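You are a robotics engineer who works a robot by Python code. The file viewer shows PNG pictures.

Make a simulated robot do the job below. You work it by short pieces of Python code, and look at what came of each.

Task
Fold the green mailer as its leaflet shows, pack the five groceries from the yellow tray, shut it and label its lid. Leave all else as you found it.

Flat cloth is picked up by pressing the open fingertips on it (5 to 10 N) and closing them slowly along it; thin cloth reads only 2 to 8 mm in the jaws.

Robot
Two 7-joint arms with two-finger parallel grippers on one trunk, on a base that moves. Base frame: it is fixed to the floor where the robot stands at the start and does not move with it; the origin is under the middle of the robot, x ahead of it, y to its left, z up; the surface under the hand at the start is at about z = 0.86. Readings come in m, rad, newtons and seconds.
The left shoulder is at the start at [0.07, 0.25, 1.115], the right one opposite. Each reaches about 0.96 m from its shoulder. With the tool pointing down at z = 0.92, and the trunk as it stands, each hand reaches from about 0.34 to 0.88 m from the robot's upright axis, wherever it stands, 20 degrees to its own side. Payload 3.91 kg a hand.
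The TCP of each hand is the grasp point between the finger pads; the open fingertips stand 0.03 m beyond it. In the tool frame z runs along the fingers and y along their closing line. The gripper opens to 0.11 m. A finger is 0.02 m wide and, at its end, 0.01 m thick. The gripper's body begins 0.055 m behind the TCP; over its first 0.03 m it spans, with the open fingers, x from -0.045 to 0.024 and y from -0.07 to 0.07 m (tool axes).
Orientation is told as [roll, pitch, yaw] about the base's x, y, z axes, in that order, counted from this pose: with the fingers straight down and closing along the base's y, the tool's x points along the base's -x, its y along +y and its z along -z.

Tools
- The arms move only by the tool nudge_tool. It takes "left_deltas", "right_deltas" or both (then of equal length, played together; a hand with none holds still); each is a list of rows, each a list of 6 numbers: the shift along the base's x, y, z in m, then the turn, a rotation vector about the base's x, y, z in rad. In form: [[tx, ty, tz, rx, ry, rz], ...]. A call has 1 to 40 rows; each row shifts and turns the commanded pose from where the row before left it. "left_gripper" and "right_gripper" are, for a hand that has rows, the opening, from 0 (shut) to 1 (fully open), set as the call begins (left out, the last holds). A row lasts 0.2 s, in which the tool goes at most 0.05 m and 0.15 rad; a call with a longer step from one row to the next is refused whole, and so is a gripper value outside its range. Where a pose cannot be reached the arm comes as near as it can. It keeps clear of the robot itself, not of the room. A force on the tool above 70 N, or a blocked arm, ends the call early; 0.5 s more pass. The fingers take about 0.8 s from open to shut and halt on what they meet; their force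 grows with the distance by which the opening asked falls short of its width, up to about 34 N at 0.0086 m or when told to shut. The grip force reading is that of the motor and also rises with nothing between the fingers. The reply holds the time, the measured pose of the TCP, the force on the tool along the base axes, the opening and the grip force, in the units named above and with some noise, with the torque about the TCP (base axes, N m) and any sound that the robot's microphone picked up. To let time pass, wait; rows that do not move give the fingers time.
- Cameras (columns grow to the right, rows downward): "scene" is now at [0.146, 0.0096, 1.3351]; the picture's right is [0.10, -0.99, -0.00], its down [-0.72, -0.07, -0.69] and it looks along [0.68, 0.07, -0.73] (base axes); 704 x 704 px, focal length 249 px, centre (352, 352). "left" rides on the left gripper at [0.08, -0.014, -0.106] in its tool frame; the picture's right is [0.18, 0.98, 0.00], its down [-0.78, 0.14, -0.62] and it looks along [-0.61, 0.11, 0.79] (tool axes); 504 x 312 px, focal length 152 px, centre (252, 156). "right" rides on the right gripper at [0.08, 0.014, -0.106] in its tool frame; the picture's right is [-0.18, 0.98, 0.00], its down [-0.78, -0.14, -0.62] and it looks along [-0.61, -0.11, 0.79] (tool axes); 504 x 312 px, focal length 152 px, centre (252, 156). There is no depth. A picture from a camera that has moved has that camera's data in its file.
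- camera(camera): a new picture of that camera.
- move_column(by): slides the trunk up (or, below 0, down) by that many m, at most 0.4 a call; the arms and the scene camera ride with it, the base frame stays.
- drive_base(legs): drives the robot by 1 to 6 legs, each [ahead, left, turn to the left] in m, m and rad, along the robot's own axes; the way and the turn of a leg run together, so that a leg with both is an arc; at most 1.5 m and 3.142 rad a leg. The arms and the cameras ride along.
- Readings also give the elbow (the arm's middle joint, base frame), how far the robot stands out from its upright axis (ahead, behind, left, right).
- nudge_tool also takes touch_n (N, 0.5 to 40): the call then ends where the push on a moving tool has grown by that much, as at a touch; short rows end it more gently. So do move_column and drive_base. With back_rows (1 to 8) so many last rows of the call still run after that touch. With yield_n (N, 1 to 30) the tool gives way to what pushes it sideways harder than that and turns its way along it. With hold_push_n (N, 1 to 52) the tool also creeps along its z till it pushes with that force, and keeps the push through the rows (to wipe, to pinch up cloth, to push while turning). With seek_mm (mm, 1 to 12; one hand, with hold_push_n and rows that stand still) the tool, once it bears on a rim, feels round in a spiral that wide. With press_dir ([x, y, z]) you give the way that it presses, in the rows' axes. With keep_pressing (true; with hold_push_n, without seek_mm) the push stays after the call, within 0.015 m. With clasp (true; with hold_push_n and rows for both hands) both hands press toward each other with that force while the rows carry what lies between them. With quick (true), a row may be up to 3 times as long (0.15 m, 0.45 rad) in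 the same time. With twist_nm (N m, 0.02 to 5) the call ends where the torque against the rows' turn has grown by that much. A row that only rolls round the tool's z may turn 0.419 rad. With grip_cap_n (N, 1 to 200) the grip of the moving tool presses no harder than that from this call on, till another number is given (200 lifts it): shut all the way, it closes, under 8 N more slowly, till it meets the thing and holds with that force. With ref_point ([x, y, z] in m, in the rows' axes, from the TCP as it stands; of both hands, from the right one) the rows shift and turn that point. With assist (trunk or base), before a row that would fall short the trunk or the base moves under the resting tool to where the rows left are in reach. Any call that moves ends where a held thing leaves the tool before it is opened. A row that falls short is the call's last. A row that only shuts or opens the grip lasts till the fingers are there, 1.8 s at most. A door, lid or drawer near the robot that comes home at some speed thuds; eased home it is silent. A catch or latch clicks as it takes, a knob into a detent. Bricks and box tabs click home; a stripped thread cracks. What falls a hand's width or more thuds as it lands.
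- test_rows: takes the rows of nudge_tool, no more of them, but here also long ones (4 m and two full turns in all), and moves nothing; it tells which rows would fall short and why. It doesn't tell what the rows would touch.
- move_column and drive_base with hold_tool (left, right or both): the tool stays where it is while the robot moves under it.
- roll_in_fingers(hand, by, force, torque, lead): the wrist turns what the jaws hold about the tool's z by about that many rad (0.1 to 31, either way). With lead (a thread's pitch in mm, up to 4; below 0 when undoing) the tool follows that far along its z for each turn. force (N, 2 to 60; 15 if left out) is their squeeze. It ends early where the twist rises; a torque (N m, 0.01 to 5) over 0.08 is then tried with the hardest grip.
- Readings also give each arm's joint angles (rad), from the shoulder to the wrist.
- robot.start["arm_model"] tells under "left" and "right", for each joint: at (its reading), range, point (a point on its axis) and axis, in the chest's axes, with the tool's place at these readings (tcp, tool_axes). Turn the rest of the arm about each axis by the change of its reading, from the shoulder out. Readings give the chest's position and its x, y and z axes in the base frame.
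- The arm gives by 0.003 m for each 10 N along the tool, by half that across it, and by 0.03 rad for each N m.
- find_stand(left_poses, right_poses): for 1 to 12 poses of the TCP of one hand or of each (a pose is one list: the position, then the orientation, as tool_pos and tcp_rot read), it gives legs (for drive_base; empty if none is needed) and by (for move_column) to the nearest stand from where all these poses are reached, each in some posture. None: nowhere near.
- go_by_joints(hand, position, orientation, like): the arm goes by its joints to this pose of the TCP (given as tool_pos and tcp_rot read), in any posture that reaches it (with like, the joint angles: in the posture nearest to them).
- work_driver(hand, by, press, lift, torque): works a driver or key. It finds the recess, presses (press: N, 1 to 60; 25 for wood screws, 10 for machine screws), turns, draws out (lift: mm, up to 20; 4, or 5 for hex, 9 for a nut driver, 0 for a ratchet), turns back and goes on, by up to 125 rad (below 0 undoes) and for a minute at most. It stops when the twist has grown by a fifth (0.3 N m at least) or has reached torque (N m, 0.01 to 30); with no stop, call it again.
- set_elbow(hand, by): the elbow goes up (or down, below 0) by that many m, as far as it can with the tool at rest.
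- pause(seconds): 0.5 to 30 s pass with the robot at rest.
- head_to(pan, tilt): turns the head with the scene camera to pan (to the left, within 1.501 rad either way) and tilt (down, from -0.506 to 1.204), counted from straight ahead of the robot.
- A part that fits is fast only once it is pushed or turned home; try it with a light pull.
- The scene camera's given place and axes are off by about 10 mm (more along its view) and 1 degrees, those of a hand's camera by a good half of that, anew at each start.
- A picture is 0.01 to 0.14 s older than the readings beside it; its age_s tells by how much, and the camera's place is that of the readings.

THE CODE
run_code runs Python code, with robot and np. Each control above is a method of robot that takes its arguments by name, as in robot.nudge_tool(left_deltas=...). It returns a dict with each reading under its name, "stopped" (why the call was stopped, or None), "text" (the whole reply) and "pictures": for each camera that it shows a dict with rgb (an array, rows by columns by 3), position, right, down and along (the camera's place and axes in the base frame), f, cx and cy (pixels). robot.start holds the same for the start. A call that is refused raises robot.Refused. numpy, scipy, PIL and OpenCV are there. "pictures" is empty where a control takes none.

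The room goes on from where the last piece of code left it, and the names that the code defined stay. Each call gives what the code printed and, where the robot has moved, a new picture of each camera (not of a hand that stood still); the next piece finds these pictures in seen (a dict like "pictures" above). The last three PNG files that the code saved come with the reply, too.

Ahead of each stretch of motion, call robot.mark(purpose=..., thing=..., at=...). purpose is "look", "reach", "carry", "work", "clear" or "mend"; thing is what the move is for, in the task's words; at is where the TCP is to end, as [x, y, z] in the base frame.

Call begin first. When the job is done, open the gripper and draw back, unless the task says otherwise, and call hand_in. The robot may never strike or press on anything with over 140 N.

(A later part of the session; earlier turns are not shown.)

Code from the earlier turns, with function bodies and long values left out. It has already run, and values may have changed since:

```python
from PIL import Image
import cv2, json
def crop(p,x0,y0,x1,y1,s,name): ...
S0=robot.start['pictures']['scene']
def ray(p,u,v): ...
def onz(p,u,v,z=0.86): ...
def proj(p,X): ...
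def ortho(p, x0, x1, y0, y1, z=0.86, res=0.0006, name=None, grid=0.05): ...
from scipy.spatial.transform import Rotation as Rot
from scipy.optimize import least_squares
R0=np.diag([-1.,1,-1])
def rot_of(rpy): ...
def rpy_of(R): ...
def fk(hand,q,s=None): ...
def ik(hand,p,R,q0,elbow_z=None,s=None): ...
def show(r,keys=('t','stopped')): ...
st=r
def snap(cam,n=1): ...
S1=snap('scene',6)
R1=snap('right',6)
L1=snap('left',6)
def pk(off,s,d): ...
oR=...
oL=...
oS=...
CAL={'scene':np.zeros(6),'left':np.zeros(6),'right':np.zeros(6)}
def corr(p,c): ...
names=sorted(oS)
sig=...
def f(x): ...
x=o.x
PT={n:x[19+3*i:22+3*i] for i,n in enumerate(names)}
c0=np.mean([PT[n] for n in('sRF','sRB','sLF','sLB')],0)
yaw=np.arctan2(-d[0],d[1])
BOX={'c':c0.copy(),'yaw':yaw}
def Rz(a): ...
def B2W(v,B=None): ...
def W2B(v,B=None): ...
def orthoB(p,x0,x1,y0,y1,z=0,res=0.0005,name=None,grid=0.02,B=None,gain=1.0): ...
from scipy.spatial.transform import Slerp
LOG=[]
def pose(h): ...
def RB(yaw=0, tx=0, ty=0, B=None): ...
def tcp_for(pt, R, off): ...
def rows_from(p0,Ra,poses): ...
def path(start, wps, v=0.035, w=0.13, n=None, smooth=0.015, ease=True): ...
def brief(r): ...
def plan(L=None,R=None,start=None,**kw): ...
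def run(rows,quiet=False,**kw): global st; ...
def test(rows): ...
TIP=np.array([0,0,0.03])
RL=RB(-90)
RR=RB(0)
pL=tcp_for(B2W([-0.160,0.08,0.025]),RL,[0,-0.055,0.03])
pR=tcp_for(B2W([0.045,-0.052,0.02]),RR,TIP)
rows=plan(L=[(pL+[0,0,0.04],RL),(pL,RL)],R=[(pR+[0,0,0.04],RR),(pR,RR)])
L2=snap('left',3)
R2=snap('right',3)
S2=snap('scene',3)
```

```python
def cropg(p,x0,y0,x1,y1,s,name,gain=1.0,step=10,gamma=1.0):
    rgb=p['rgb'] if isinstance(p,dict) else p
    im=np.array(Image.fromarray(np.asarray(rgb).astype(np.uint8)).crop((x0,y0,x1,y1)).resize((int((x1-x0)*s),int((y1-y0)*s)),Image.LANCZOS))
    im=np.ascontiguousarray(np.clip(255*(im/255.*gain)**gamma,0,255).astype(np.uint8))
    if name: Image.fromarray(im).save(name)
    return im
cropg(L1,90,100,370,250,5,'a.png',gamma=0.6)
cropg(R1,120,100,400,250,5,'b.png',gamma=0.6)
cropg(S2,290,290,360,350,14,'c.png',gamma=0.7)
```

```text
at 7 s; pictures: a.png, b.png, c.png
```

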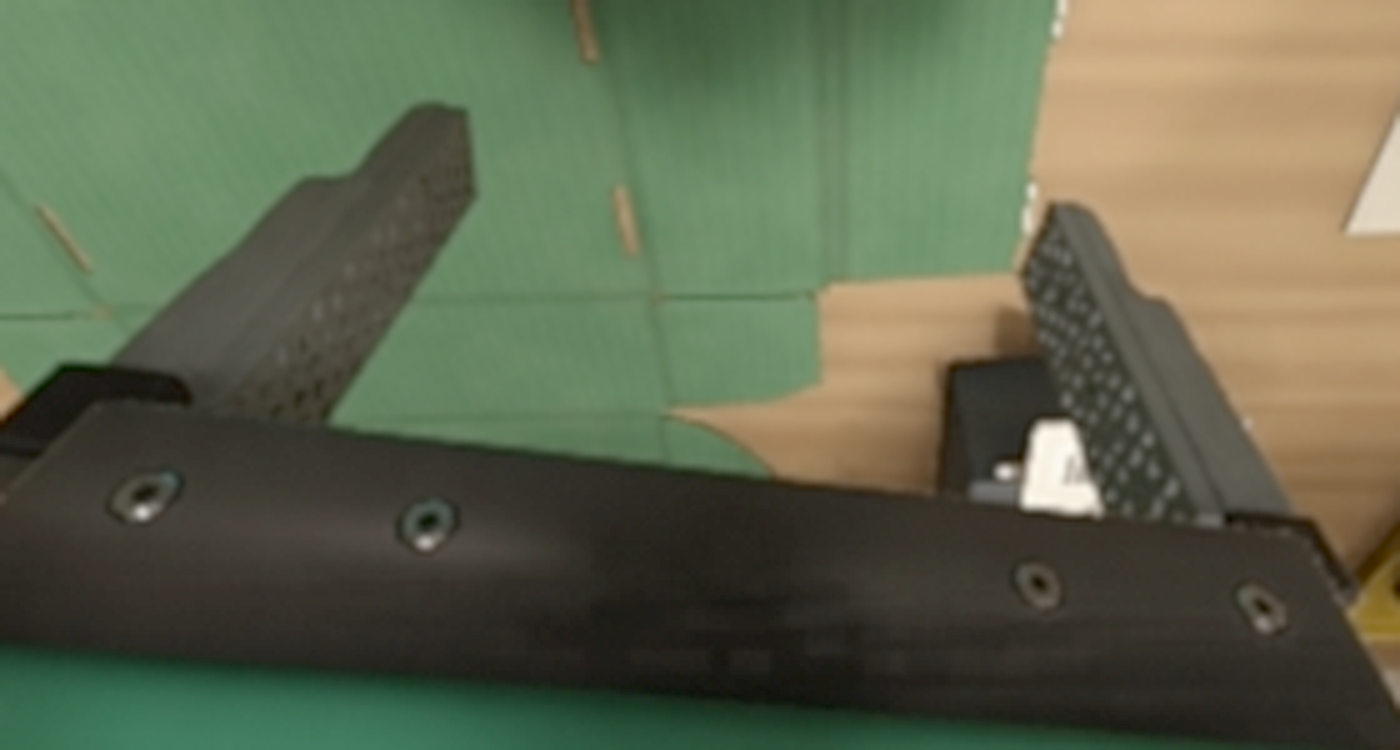

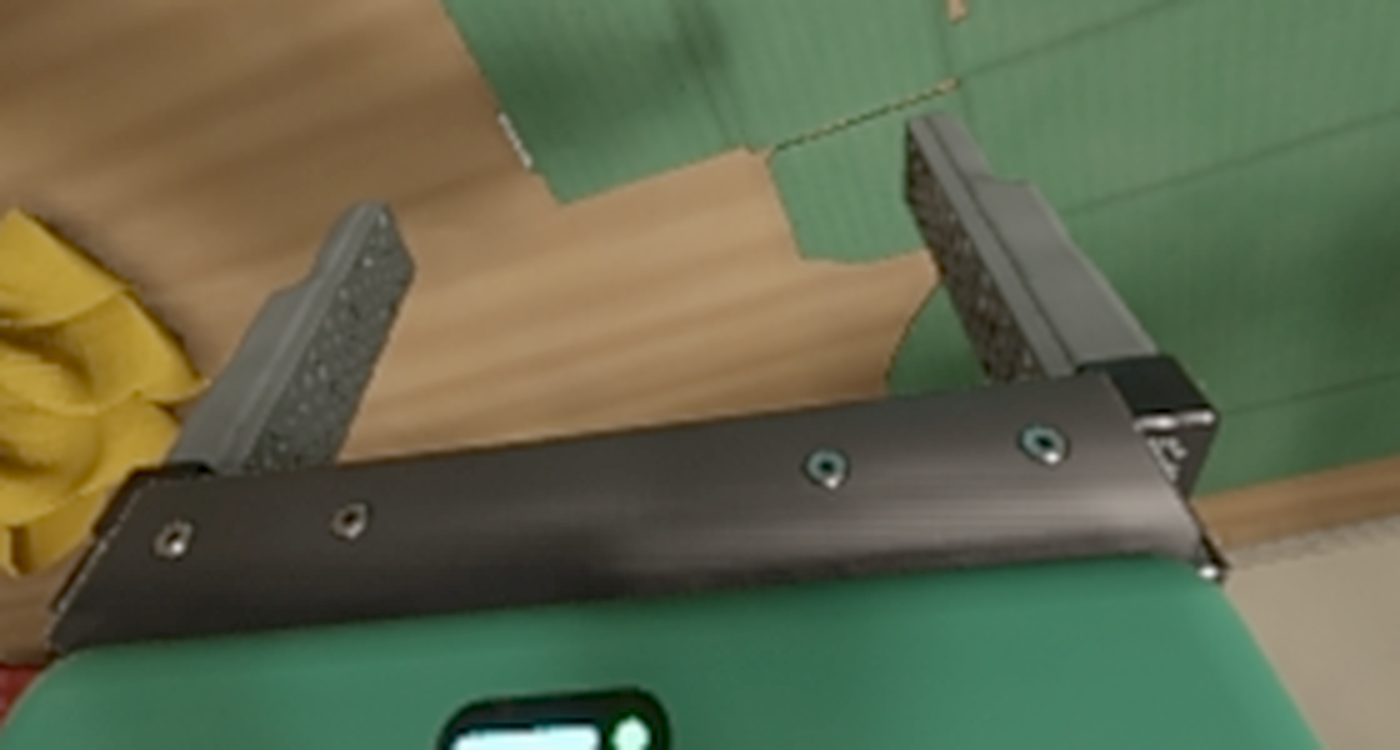

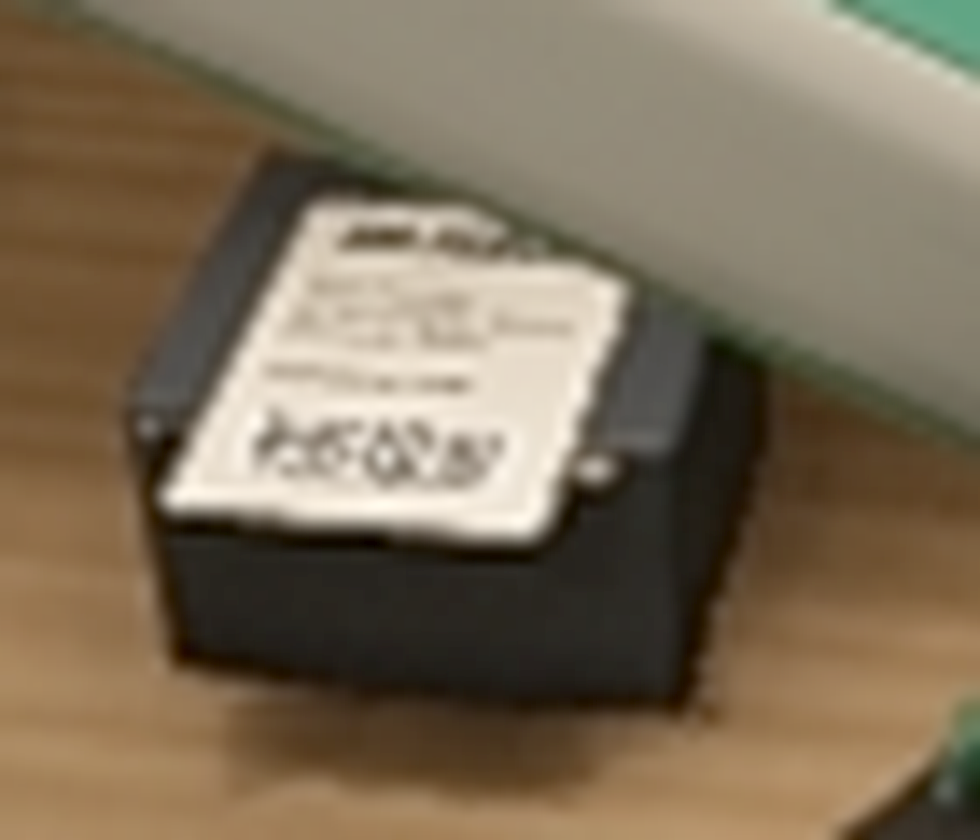

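```python
def from_ortho(pc,d,x1,y1,res=0.0005,z=0,B=None):
    return {k:tuple(proj(pc,B2W([x1-v[1]*res,y1-v[0]*res,z],B))) for k,v in d.items()}
oL2=from_ortho(corr(L2,CAL['left']),dict(sLB=(356,338),sLF=(356,503),bLF=(348,581),fL=(349,725),nL=(567,725),nR=(610,725)),0.2,0.3)
oR2=from_ortho(corr(R2,CAL['right']),dict(sLB=(165,307),sRB=(633,311),sRF=(632,478),tRB=(959,313),tRF=(958,478),iRB=(955,250),eLB=(8,112)),0.2,0.2)
gL=pk((90,100),5,dict(m1=(145,496),m2=(428,523),p2=(1038,583),p1=(1262,607),fm0=(468,109),fm1=(477,194),fp0=(1055,204),fp1=(1020,272)))
gR=pk((120,100),5,dict(m1=(174,538),m2=(351,520),p2=(827,467),p1=(1043,442),fm0=(383,204),fm1=(415,268),fp0=(906,123),fp1=(906,196)))
def cam_in_tool(p,r,h):
    R=rot_of(r[h+'_tcp_rot']); t=np.array(r[h+'_tool_pos']); q=dict(p)
    q['position']=R.T@(np.array(p['position'])-t)
    for k in('right','down','along'): q[k]=R.T@np.array(p[k])
    return q
CT={'left':cam_in_tool(L2,st,'left'),'right':cam_in_tool(R2,st,'right')}
print(CT['left']['position'],CT['right']['position'])
obs=[('scene',S1,oS),('left',L1,oL),('right',R1,oR),('left',L2,oL2),('right',R2,oR2)]
ci={'scene':0,'left':1,'right':2}
nP=len(names)
x0=np.concatenate([np.zeros(18),[0.862]]+[PT[n] for n in names]+[[0.024,0.045,0.028,-0.062,0.009,0.03,0.055],np.zeros(6*len(obs))])
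def f(x,verbose=False):
    r=[]; P={n:x[19+3*i:22+3*i] for i,n in enumerate(names)}; g=x[19+3*nP:26+3*nP]; e=x[26+3*nP:].reshape(-1,6)
    for c,j in ci.items(): r+=list(x[6*j:6*j+6]/sig[c])
    for k,(c,p,o) in enumerate(obs):
        j=ci[c]; q=corr(p,x[6*j:6*j+6]+e[k]); r+=list(e[k]/np.array([.0004]*3+[.0015]*3))
        rr=[(proj(q,P[n])-uv) for n,uv in o.items()]; r+=list(np.ravel(rr)/0.4)
        if verbose: print(c,np.sqrt(np.mean(np.square(rr))))
    G=dict(m1=[g[0],-g[1],g[3]],m2=[g[0],-g[2],g[3]],p1=[g[0],g[1],g[3]],p2=[g[0],g[2],g[3]],fm0=[g[4],-g[6],g[5]],fm1=[-g[4],-g[6],g[5]],fp0=[g[4],g[6],g[5]],fp1=[-g[4],g[6],g[5]])
    for c,o in(('left',gL),('right',gR)):
        j=ci[c]; q=corr(CT[c],x[6*j:6*j+6]); rr=[(proj(q,G[n])-uv) for n,uv in o.items()]; r+=list(np.ravel(rr)/0.5)
        if verbose: print('g',c,np.round(rr,1).ravel())
    r+=[(g[5]-0.03)/0.0007,(g[6]-0.055)/0.0004,(g[0]-0.024)/0.003]
    for n in names: r.append((P[n][2]-x[18])/(0.0003 if n[0] in 'sb' else 0.001))
    return np.array(r)
o=least_squares(f,x0,x_scale=0.001); x=o.x; f(x,True)
print(o.cost,x[:18].reshape(3,6).round(4),x[18],x[19+3*nP:26+3*nP])
PT={n:x[19+3*i:22+3*i] for i,n in enumerate(names)}
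c0=np.mean([PT[n] for n in('sRF','sRB','sLF','sLB')],0)
d=PT['iLF']+PT['iLB']-PT['iRF']-PT['iRB']; yaw=np.arctan2(-d[0],d[1]); print(c0,np.degrees(yaw))
Rb=Rz(yaw)
for n in names: print(n,((Rb.T@(PT[n]-c0))*1000).round(1))
```

```text
[ 0.0808 -0.0166 -0.1065] [ 0.0795  0.0143 -0.1061]
scene 0.23817350349759905
left 0.2574809321821115
right 0.2310002737267075
left 0.1895729915933888
right 0.15495743898936917
g left [ 0.2 -0.5  0.2 -0.1  0.3  0.4  0.1  0.2 -0.   0.5 -0.1  0.2 -1.  -0.1 -0.1  0.5]
g right [ 0.   0.1 -0.  -0.1 -0.1  0.   0.2  0.2  0.3  0.   0.   0.1 -0.1 -0.4 -0.4 -0. ]
55.160579598074555 [[-0.0065 -0.0073 -0.0003 -0.0084 -0.0114  0.0015]
 [ 0.0115 -0.0014  0.0078  0.0096 -0.0043  0.003 ]
 [ 0.0046 -0.0026 -0.0093  0.0028 -0.0039 -0.0031]] 0.861766412096114 [ 0.0229  0.0462  0.0253 -0.0634  0.009   0.03    0.0561]
[0.6168 0.0228 0.8618] 12.154255177646277
bLF [-80.1 121.   -0. ]
bRB [  81.7 -121.8    0.1]
bRF [ -78.9 -123.2   -0.4]
eLB [137.  193.9  -0. ]
eLF [-135.2  194.3    0.2]
eLF2 [-147.7  170.3   -1. ]
eRB [ 136.3 -194.1   -0.1]
fL [-152.4  120.4    0.7]
fR [-152.6 -120.8   -0.4]
iLB [ 72.9 278.3   0. ]
iLF [-72.5 277.1  -0.2]
iRB [  72.5 -276.3    0.8]
iRF [ -72.  -277.9   -0.5]
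nL [-152.6   11.5    0.3]
nR [-152.6  -10.6    0.3]
sLB [ 41.9 116.7  -0.1]
sLF [-41.5 116.9   0. ]
sRB [  41.6 -116.8    0. ]
sRF [ -41.9 -116.8    0.1]
tLB [ 41.6 280.3  -0. ]
tLF [-41.4 280.2  -0.2]
tRB [  41.3 -278.9    0.9]
tRF [ -41.2 -279.8    0.2]
at 7 s; pictures: none, as the robot has not moved
```

```python
r=robot.camera(camera='left'); print(r.keys()); 
CT={h:cam_in_tool(robot.start['pictures'][h],robot.start,h) for h in('left','right')}
print(CT['left']['position'],CT['right']['position'])
if 'left_tool_pos' in r: brief(r)
o=least_squares(f,x,x_scale=0.001); x=o.x; f(x,True)
print(o.cost,x[:18].reshape(3,6).round(4),x[18],x[19+3*nP:26+3*nP]); print(x[26+3*nP:].reshape(-1,6))
PT={n:x[19+3*i:22+3*i] for i,n in enumerate(names)}
c0=np.mean([PT[n] for n in('sRF','sRB','sLF','sLB')],0)
d=PT['iLF']+PT['iLB']-PT['iRF']-PT['iRB']; yaw=np.arctan2(-d[0],d[1]); print(c0,np.degrees(yaw))
for j,c in enumerate(['scene','left','right']): CAL[c]=x[6*j:6*j+6].copy()
BOX={'c':c0.copy(),'yaw':yaw}
for n in names: print(n,(W2B(PT[n])*1000).round(1),end='; ')
```

```text
dict_keys(['stopped', 'text', 'taken', 'pictures'])
[ 0.0807 -0.0143 -0.1072] [ 0.0806  0.0153 -0.1057]
scene 0.23970396127837687
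left 0.2515492866418998
right 0.24072118519599026
left 0.22272235668553975
right 0.20849722235924079
g left [ 0.1 -0.4  0.3 -0.1  0.2  0.4 -0.2  0.1 -0.2  0.1 -0.3 -0.3 -1.3 -0.4 -0.4  0.2]
g right [-0.1  0.  -0.2 -0.2 -0.   0.   0.2  0.3  0.5  0.3  0.2  0.4 -0.   0.2 -0.3  0.5]
64.25547840265766 [[-0.0065 -0.006  -0.0006 -0.0072 -0.0105  0.0001]
 [ 0.0091 -0.0025  0.0074  0.0077 -0.0029  0.0035]
 [ 0.0036 -0.0011 -0.0095  0.0045 -0.0029 -0.003 ]] 0.8618245482545351 [ 0.0236  0.046   0.0252 -0.064   0.009   0.03    0.0562]
[[-0.     -0.     -0.     -0.0002 -0.0002  0.    ]
 [-0.0001  0.0001 -0.0005  0.0006 -0.0005 -0.0009]
 [-0.0001  0.0002  0.     -0.0006 -0.0008  0.0003]
 [ 0.0011  0.0003  0.     -0.0008  0.003   0.0007]
 [ 0.0001 -0.0012 -0.      0.0031  0.0001 -0.001 ]]
[0.6167 0.0219 0.8619] 12.246635022774507
bLF [-80.5 121.2  -0. ]; bRB [  81.8 -122.     0.1]; bRF [ -79.  -123.1   -0.4]; eLB [137.3 193.7   0.2]; eLF [-135.4  194.1    0.2]; eLF2 [-147.9  170.2   -0.9]; eRB [ 136.5 -194.5   -0. ]; fL [-152.7  120.8    0.9]; fR [-152.8 -120.6   -0.6]; iLB [ 73.  278.1   0. ]; iLF [-72.6 277.   -0.2]; iRB [  72.6 -276.7    0.5]; iRF [ -72.2 -278.2   -0.6]; nL [-152.9   11.8    0.4]; nR [-152.9  -10.3    0.4]; sLB [ 42.1 116.8  -0.1]; sLF [-41.9 117.1   0. ]; sRB [  41.7 -117.     0. ]; sRF [ -41.9 -116.9    0.1]; tLB [ 41.6 280.2  -0. ]; tLF [-41.6 280.   -0.2]; tRB [  41.4 -279.4    0.6]; tRF [ -41.3 -280.2    0.3];
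at 7 s; pictures: none, as the robot has not moved
```

```python
def lin(h,d,n,rv=(0,0,0)):
    # n equal rows, shift d in the box frame
    dw=Rz(BOX['yaw'])@np.array(d,float)/n; rw=Rz(BOX['yaw'])@np.array(rv,float)/n
    return {h+'_deltas':[[*map(float,dw),*map(float,rw)]]*n}
def still(h,n): return {h+'_deltas':[[0.]*6]*n}
RR=RB(0); RL=RB(-90,ty=-1.5)
pR=tcp_for(B2W([0.045,-0.048,0.006]),RR,TIP)
pL=tcp_for(B2W([-0.158,0.078,0.006]),RL,[0,-0.055,0.03])
robot.mark(purpose='reach',thing='green mailer: hold the base, pad to the front wall edge',at=(pL-[0,0,0.007]).tolist())
run(plan(L=[(pL,RL)],R=[(pR,RR)],v=0.012),quiet=True)
r=run(lin('right',[0,0,-0.012],6),touch_n=3)
r=run(still('right',4),hold_push_n=16,keep_pressing=True)
r=run(lin('left',[0,0,-0.012],8),touch_n=2)
r=robot.pause(seconds=0.5); st=r; brief(r)
```

```text
t=9.5 stopped=stopped in row 5 (right hand): the force on the tool changed by as much as was asked; the commanded pose now lies on the row's line, as far along as the tool got
 left: B=[-102.3   79.    37.6] rpy=[  1.6  -0.1 -77.9] F_B=[-0.3 -0.3 -0.1] T_B=[0.02 0.04 0.05] w=0.1101 g=0.1 elb=[0.41 0.4  1.25]
 right: B=[ 46.  -47.8  32. ] rpy=[ 0.2  0.  12.6] F_B=[ 0.3 -0.4  0.6] T_B=[-0.04 -0.    0.04] w=0.11 g=0.1 elb=[ 0.46 -0.33  1.07]
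 >> right joints allow a turn about the tool's z of: [5.411, -0.524] | stopped in row 5 (right hand): the force on the tool changed by as much as was asked; the commanded pose now lies on the row's line, as far along as the tool got
t=10.5 stopped=None
 left: B=[-103.3   79.4   38.1] rpy=[  1.6  -0.1 -78. ] F_B=[ 1.   0.1 -0.1] T_B=[-0.01  0.   -0.03] w=0.1101 g=0.0 elb=[0.42 0.4  1.25]
 right: B=[ 45.8 -47.7  31.8] rpy=[ 0.  -0.3 12.6] F_B=[ 2.6 -0.5 18.2] T_B=[-0.24 -0.02  0.02] w=0.1099 g=0.1 elb=[ 0.46 -0.33  1.07]
 >> right joints allow a turn about the tool's z of: [5.411, -0.524]
t=12.5 stopped=stopped in row 7 (left hand): the force on the tool changed by as much as was asked; the commanded pose now lies on the row's line, as far along as the tool got
 left: B=[-103.8   79.2   29.9] rpy=[  1.4   0.  -77.9] F_B=[-0.3 -0.9  1.4] T_B=[-0.06  0.1  -0.01] w=0.1101 g=0.0 elb=[0.42 0.4  1.24]
 right: B=[ 45.9 -47.7  31.8] rpy=[ 0.  -0.2 12.6] F_B=[-1.5 -0.2 15.4] T_B=[-0.18  0.06  0.05] w=0.1099 g=0.0 elb=[ 0.46 -0.32  1.06]
 >> left joints allow a turn about the tool's z of: [2.967, -3.142] | stopped in row 7 (left hand): the force on the tool changed by as much as was asked; the commanded pose now lies on the row's line, as far along as the tool got
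t=13.0 stopped=None
 left: B=[-103.7   78.9   29.9] rpy=[  1.6  -0.1 -77.9] F_B=[-0.4 -0.2  0.6] T_B=[ 0.02  0.01 -0.01] w=0.1101 g=0.0 elb=[0.42 0.4  1.24]
 right: B=[ 45.9 -47.7  31.8] rpy=[ 0.   0.  12.6] F_B=[-0.1 -1.5 15.3] T_B=[-0.2   0.11  0.01] w=0.1099 g=0.1 elb=[ 0.46 -0.32  1.06]
at 13 s; pictures: scene, right, left
```

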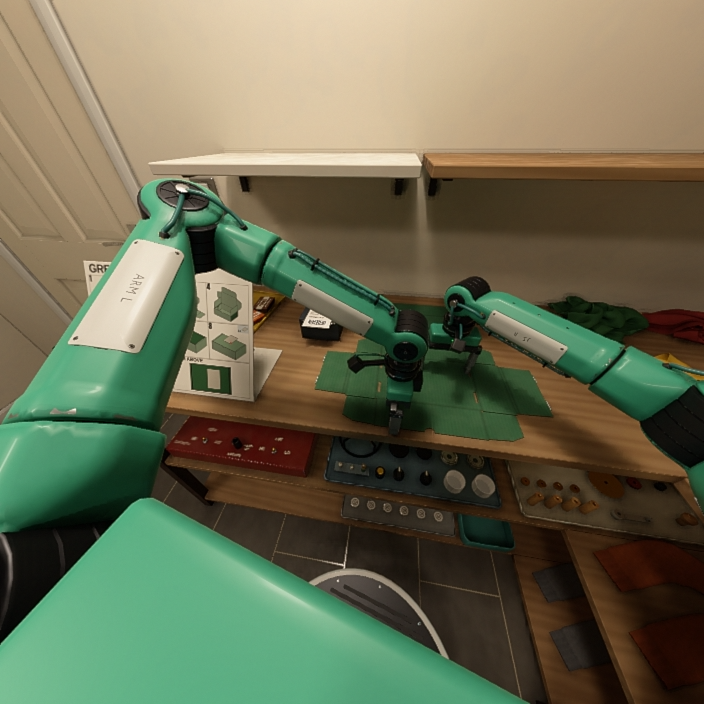

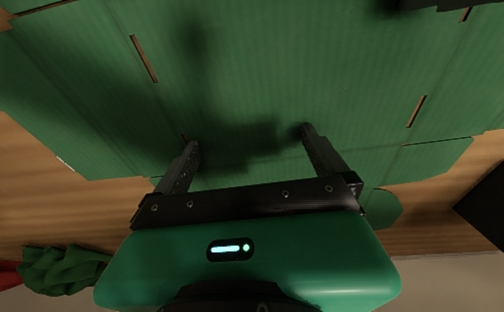

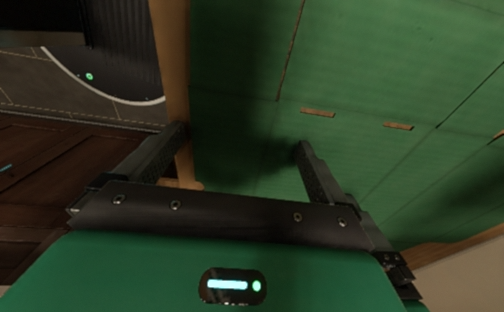

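```python
rows=lin('left',[0.001,0,0.0004],1); rows['left_deltas']+=lin('left',[0.011,0,0],8)['left_deltas']
robot.mark(purpose='work',thing='green mailer: fold the front wall up',at=B2W([0.0,0.079,0.075]).tolist())
r=run(rows,touch_n=4)
L3=snap('left',3)
cropg(L3,130,60,330,200,6,'a.png',gamma=0.6)
```

```text
t=14.9 stopped=stopped in row 7 (left hand): the force on the tool changed by as much as was asked; the commanded pose now lies on the row's line, as far along as the tool got
 left: B=[-98.2  81.1  30.1] rpy=[  1.6  -0.1 -77.9] F_B=[-1.2  0.1  0.3] T_B=[0.03 0.03 0.01] w=0.1101 g=0.1 elb=[0.41 0.4  1.24]
 right: B=[ 46.  -47.8  31.8] rpy=[ 0.1 -0.2 12.5] F_B=[-0.7  0.4 16.2] T_B=[-0.22  0.1  -0.02] w=0.1097 g=0.1 elb=[ 0.46 -0.32  1.06]
 >> left joints allow a turn about the tool's z of: [2.967, -3.142] | stopped in row 7 (left hand): the force on the tool changed by as much as was asked; the commanded pose now lies on the row's line, as far along as the tool got
at 15 s; pictures: scene, left, a.png
```

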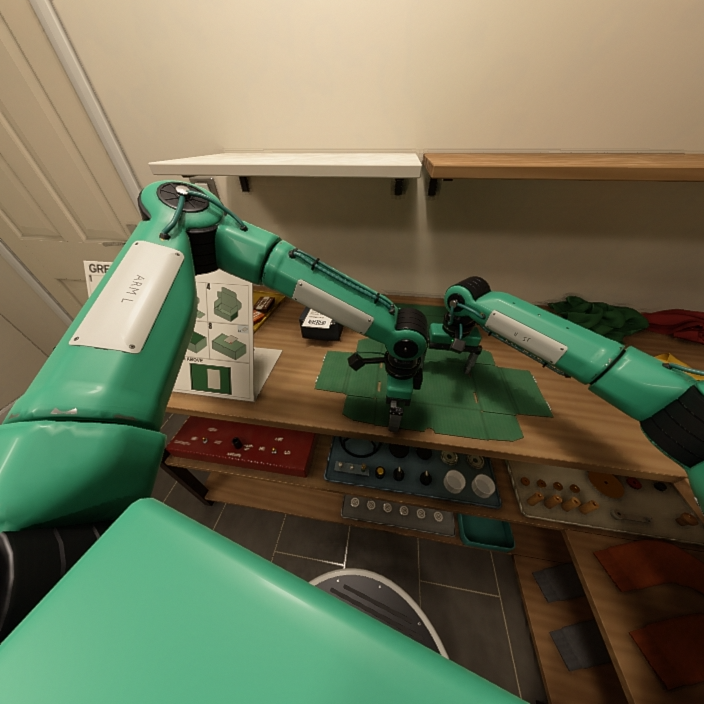

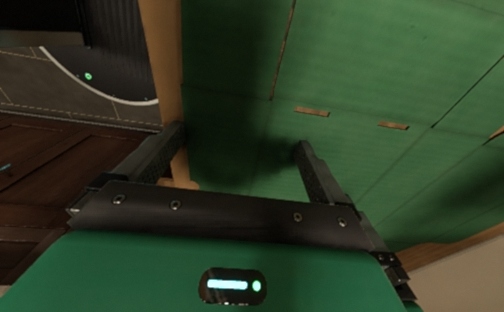

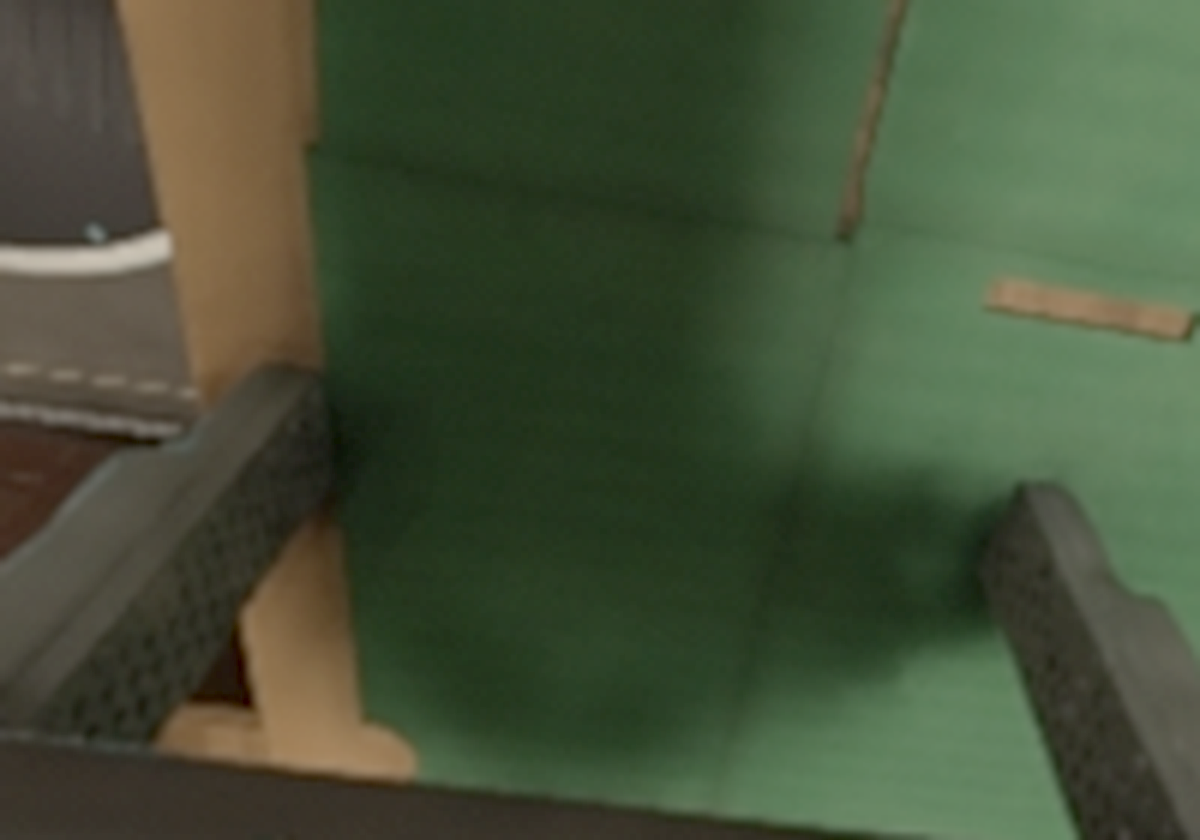

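```python
def rowsB(h,pts):
    # pts: box-frame offsets from the present commanded position
    P=np.vstack([[0,0,0],pts]); D=np.diff(P,axis=0)@Rz(BOX['yaw']).T
    return {h+'_deltas':[[*map(float,d),0.,0.,0.] for d in D]}
Rw=0.073-0.0018
def arcpt(th,Rw=Rw,R_0=0.073,zc=0.0015):
    a=np.radians(th)-np.arctan(zc/R_0); return np.array([R_0-Rw*np.cos(a),0,zc+Rw*np.sin(a)])
pts=[[0.0018,0,0],[0.0018,0,0]]+[arcpt(t) for t in(2,5,9,13,17,20)]
last=np.array(pts[-1])
r=run(rowsB('left',pts))
L3=snap('left',2)
cropg(L3,100,0,400,200,4.5,'a.png',gamma=0.6)
```

```text
t=16.8 stopped=None
 left: B=[-91.7  79.3  56. ] rpy=[  1.7  -0.1 -77.9] F_B=[0.1 0.2 0.1] T_B=[-0.01  0.01  0.01] w=0.1101 g=0.1 elb=[0.41 0.41 1.25]
 right: B=[ 46.1 -47.7  31.8] rpy=[ 0.1 -0.3 12.5] F_B=[ 1.4 -0.2 16.4] T_B=[-0.22  0.01 -0.05] w=0.1097 g=0.1 elb=[ 0.46 -0.32  1.06]
 >> left joints allow a turn about the tool's z of: [2.967, -3.316]
at 17 s; pictures: scene, left, a.png
```

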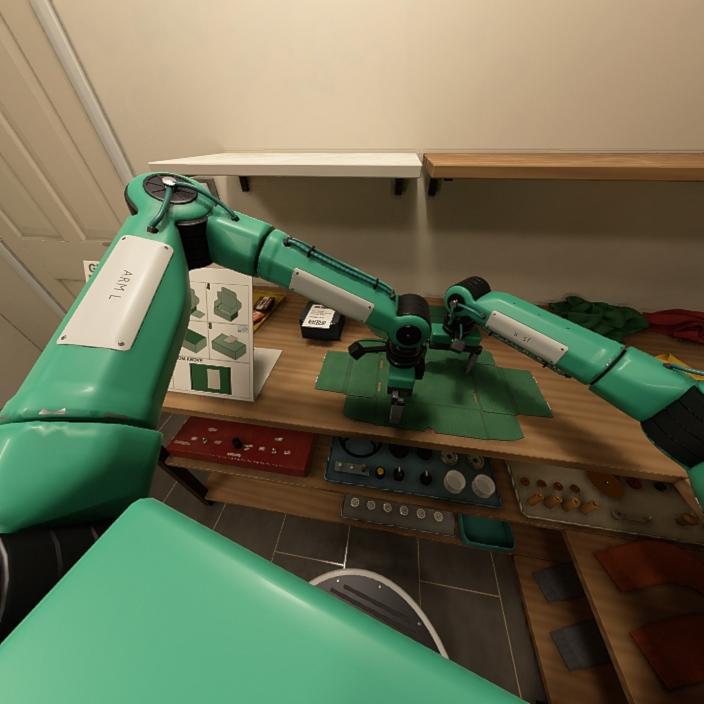

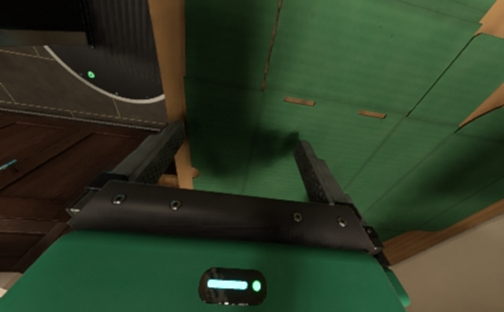

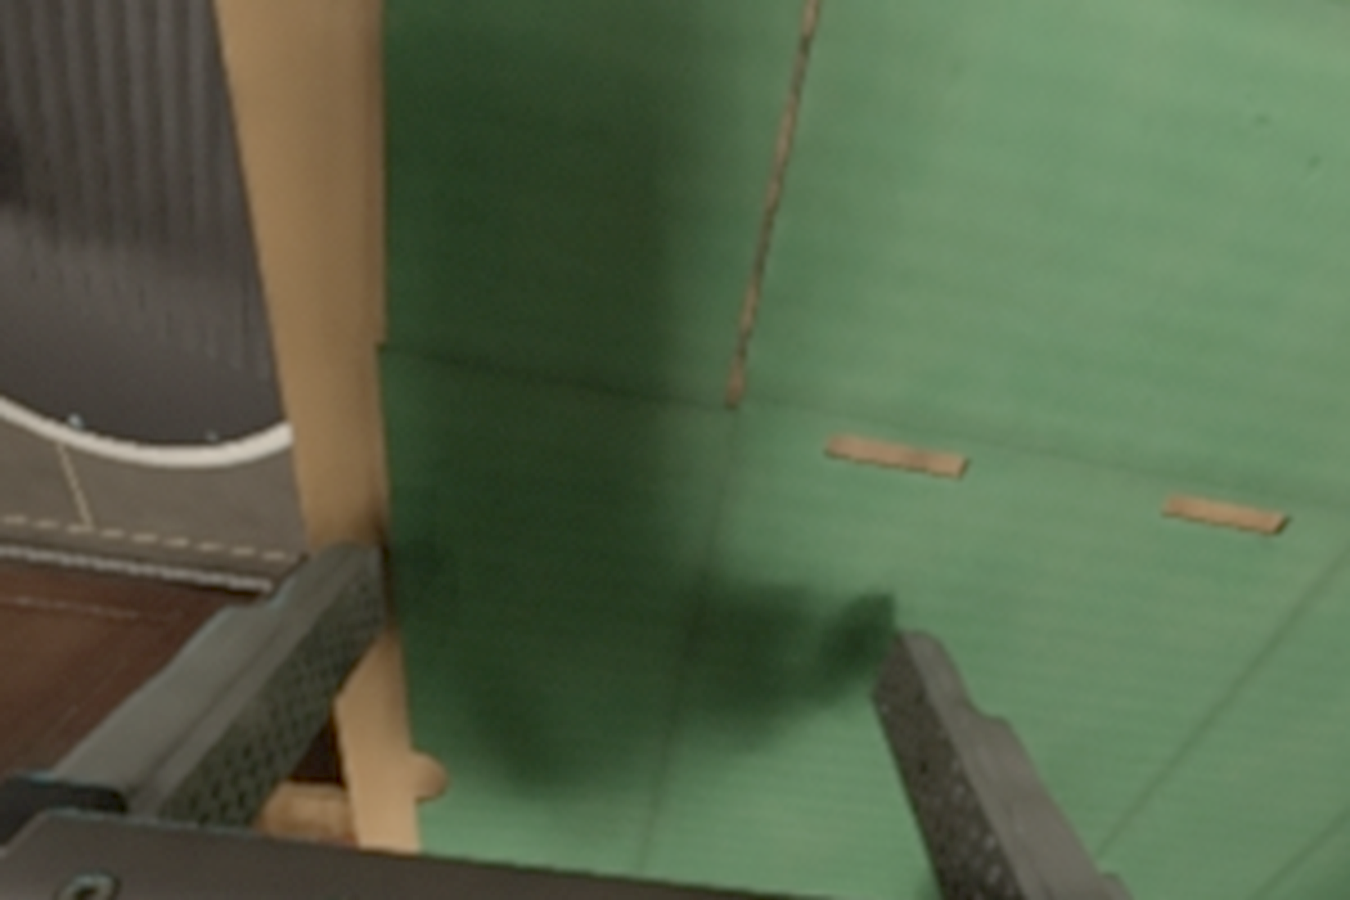

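```python
def cam(c,n=2): return corr(snap(c,n),CAL[c])
Lc=cam('left');Sc=cam('scene',3);Rc=cam('right')
orthoB(Lc,-0.2,0.1,-0.1,0.22,name='a.png',gain=1.5,res=0.0003,z=0.001)
orthoB(Sc,-0.2,0.2,-0.3,0.3,name='b.png',gain=1.5,z=0.001)
orthoB(Rc,-0.1,0.2,-0.3,0.2,name='c.png',gain=1.5,res=0.0004,z=0.001)
print(LOG[-1]['text'])
```

```text
t: 16.8
left_tool_pos: [0.5102, 0.08, 0.9179]
left_tcp_rot: [0.03, -0.001, -1.359]
left_ft_force: [0.1, 0.2, 0.1]
left_torque: [-0.01, 0.01, 0.01]
left_gripper_width: 0.1101
left_finger_force: 0.1
left_joint angles: [1.979, 0.45, -2.07, 1.958, 1.782, -1.157, 0.017]
left_elbow: [0.4089, 0.4087, 1.2497]
right_tool_pos: [0.6718, -0.0149, 0.8937]
right_tcp_rot: [0.001, -0.005, 0.218]
right_ft_force: [1.4, 0.1, 16.4]
right_still pressing with: 16
right_torque: [-0.22, -0.04, -0.05]
right_gripper_width: 0.1097
right_finger_force: 0.1
right_joint angles: [1.436, 0.232, -1.433, 1.278, -1.733, 1.628, -2.328]
right_elbow: [0.4602, -0.3235, 1.065]
left joints allow a turn about the tool's z of: [2.967, -3.316]
trunk travel left (down, up): [-0.55, 0.39]
robot x, y, heading: [0.002, 0.0014, -0.001]
stands out: [0.724, 0.29, 0.488, 0.399]
chest position: [0.0023, 0.0012, 1.1151]
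chest axes: [[1.0, 0.0, -0.0031], [0.0, 1.0, -0.0004], [0.0031, 0.0004, 1.0]]
head pan, tilt: [0.36, 0.721]
at 17 s; pictures: a.png, b.png, c.png
```

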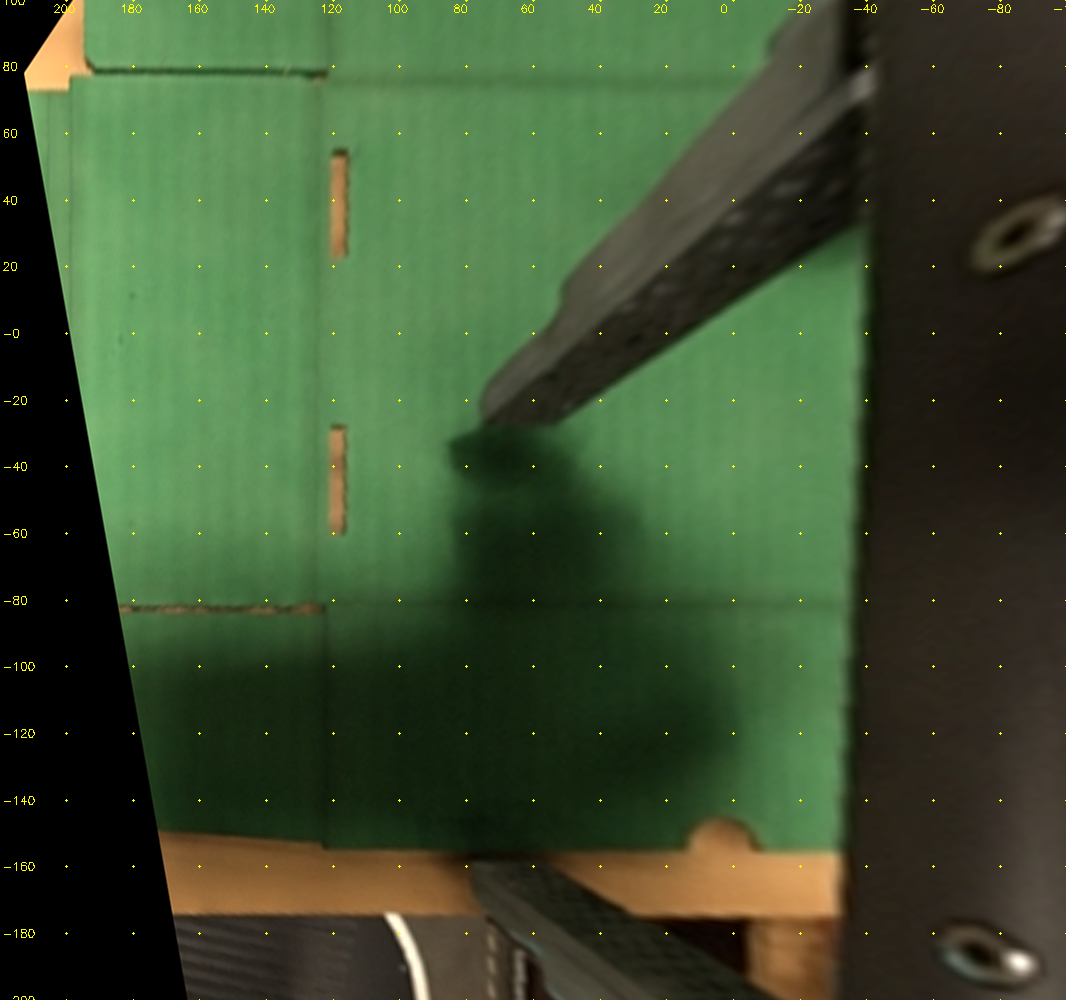

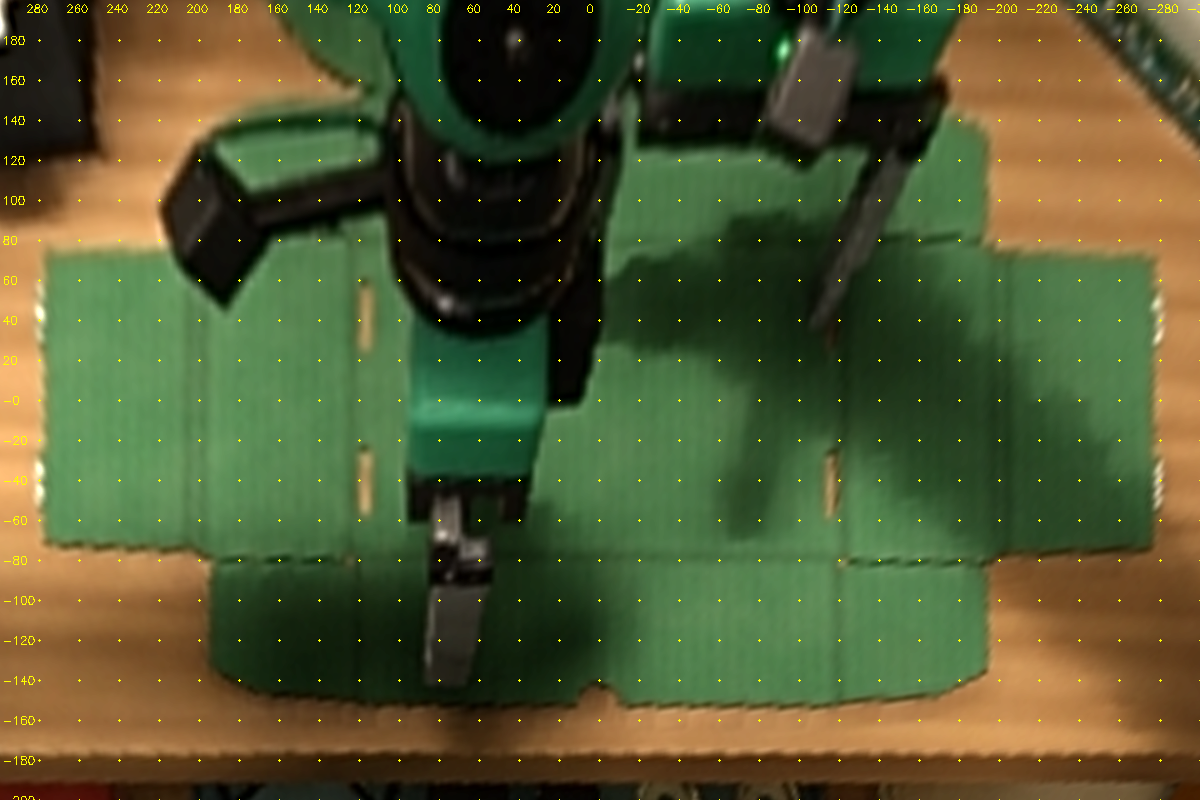

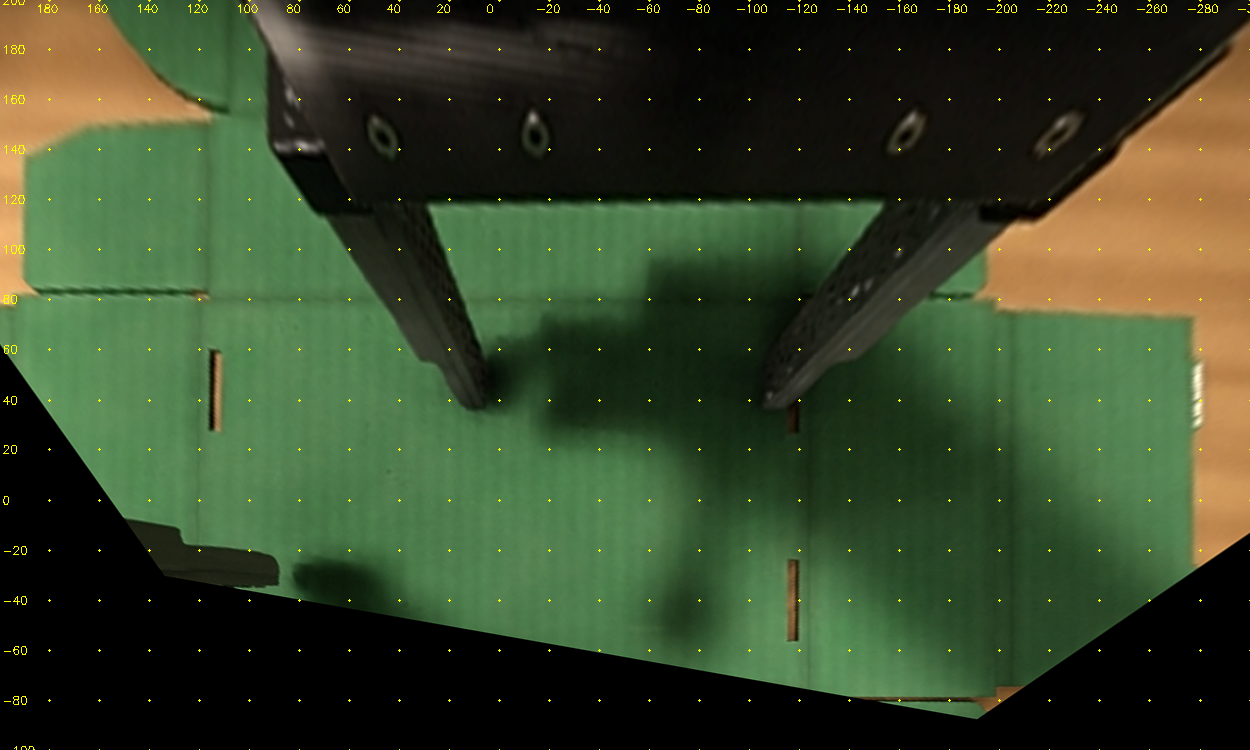

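```python
def dirB(d): return [float(a) for a in Rz(BOX['yaw'])@np.array(d,float)]
robot.mark(purpose='mend',thing='green mailer: pad back to the front wall edge',at=B2W([-0.098,0.079,0.030]).tolist())
pL=tcp_for(B2W([-0.156,0.078,0.003]),RL,[0,-0.055,0.03])
run(plan(L=[(pL+[0,0,0.008],RL),(pL,RL)],v=0.012,smooth=0.004),quiet=True)
r=run(lin('left',[0,0,-0.009],6),touch_n=2.5)
r=run(lin('left',[0.007,0,0],5),touch_n=5)
r=run(still('left',5),hold_push_n=8,press_dir=dirB([1,0,0]),keep_pressing=True)
```

```text
t=19.3 stopped=stopped in row 4 (left hand): the force on the tool changed by as much as was asked; the commanded pose now lies on the row's line, as far along as the tool got
 left: B=[-102.4   76.4   29.1] rpy=[  1.5  -0.1 -77.8] F_B=[-0.4 -0.6  2.2] T_B=[-0.03  0.1   0.04] w=0.1101 g=0.1 elb=[0.42 0.4  1.24]
 right: B=[ 46.1 -47.7  31.8] rpy=[ 0.1 -0.3 12.5] F_B=[ 1.4 -0.  16. ] T_B=[-0.16 -0.02 -0.05] w=0.1097 g=0.1 elb=[ 0.46 -0.32  1.06]
 >> left joints allow a turn about the tool's z of: [2.967, -3.142] | stopped in row 4 (left hand): the force on the tool changed by as much as was asked; the commanded pose now lies on the row's line, as far along as the tool got
t=20.9 stopped=stopped in row 5 (left hand): the force on the tool changed by as much as was asked; the commanded pose now lies on the row's line, as far along as the tool got
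 left: B=[-96.8  77.1  30.6] rpy=[  1.4  -0.2 -78. ] F_B=[1.7 0.6 1.1] T_B=[-0.    0.03 -0.03] w=0.11 g=0.0 elb=[0.42 0.4  1.24]
 right: B=[ 46.1 -47.7  31.8] rpy=[ 0.1 -0.3 12.5] F_B=[ 1.7 -0.6 15.7] T_B=[-0.23  0.03 -0.07] w=0.1097 g=0.1 elb=[ 0.46 -0.32  1.06]
 >> left joints allow a turn about the tool's z of: [2.967, -3.142] | stopped in row 5 (left hand): the force on the tool changed by as much as was asked; the commanded pose now lies on the row's line, as far along as the tool got
t=22.1 stopped=None
 left: B=[-96.9  78.1  28.7] rpy=[  1.3   0.  -78.1] F_B=[-9.5  2.4  2.6] T_B=[ 0.05  0.15 -0.08] w=0.1101 g=0.1 elb=[0.42 0.4  1.24]
 right: B=[ 46.1 -47.8  31.8] rpy=[ 0.1 -0.5 12.4] F_B=[ 4.3 -0.1 15.1] T_B=[-0.15 -0.04 -0.08] w=0.1101 g=0.1 elb=[ 0.46 -0.32  1.06]
 >> left joints allow a turn about the tool's z of: [2.967, -3.142]
at 22 s; pictures: scene, left
```

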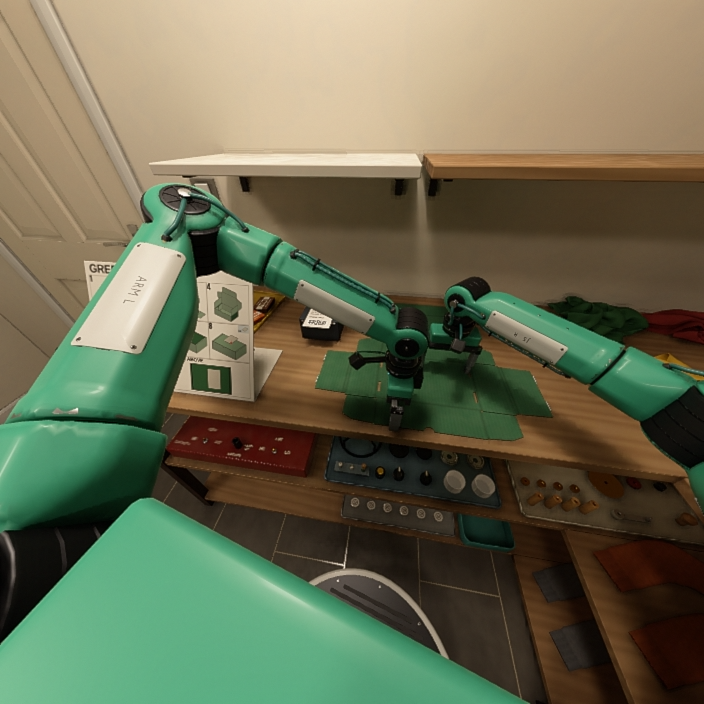

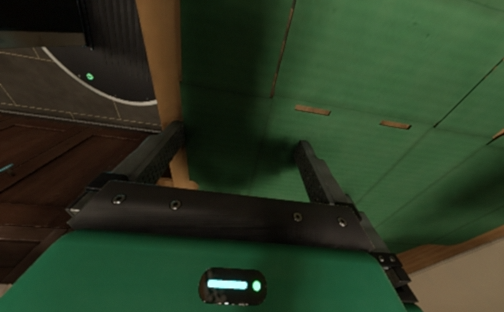

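```python
robot.mark(purpose='work',thing='green mailer: fold the front wall up',at=B2W([0.0,0.079,0.075]).tolist())
def arc0(th,Rr=0.073): a=np.radians(th); return np.array([Rr*(1-np.cos(a)),0,Rr*np.sin(a)])
pts=[arc0(t) for t in(1,2,3.5,5,6.5,8,8,8)]
r=run(rowsB('left',pts),hold_push_n=8,press_dir=dirB([1,0,0]),keep_pressing=True)
Lc=cam('left')
cropg(Lc,100,0,400,200,4.5,'a.png',gamma=0.6)
```

```text
t=23.9 stopped=None
 left: B=[-94.3  78.9  38.2] rpy=[  1.1   0.2 -78.3] F_B=[-8.2  3.2 -2.9] T_B=[ 0.11  0.13 -0.22] w=0.1101 g=0.5 elb=[0.42 0.41 1.24]
 right: B=[ 46.5 -47.8  31.8] rpy=[ 0.  -0.5 12.3] F_B=[ 3.6 -1.5 14.9] T_B=[-0.2  -0.02 -0.17] w=0.1101 g=0.1 elb=[ 0.46 -0.32  1.06]
 >> left joints allow a turn about the tool's z of: [2.967, -3.142]
at 24 s; pictures: scene, left, a.png
```

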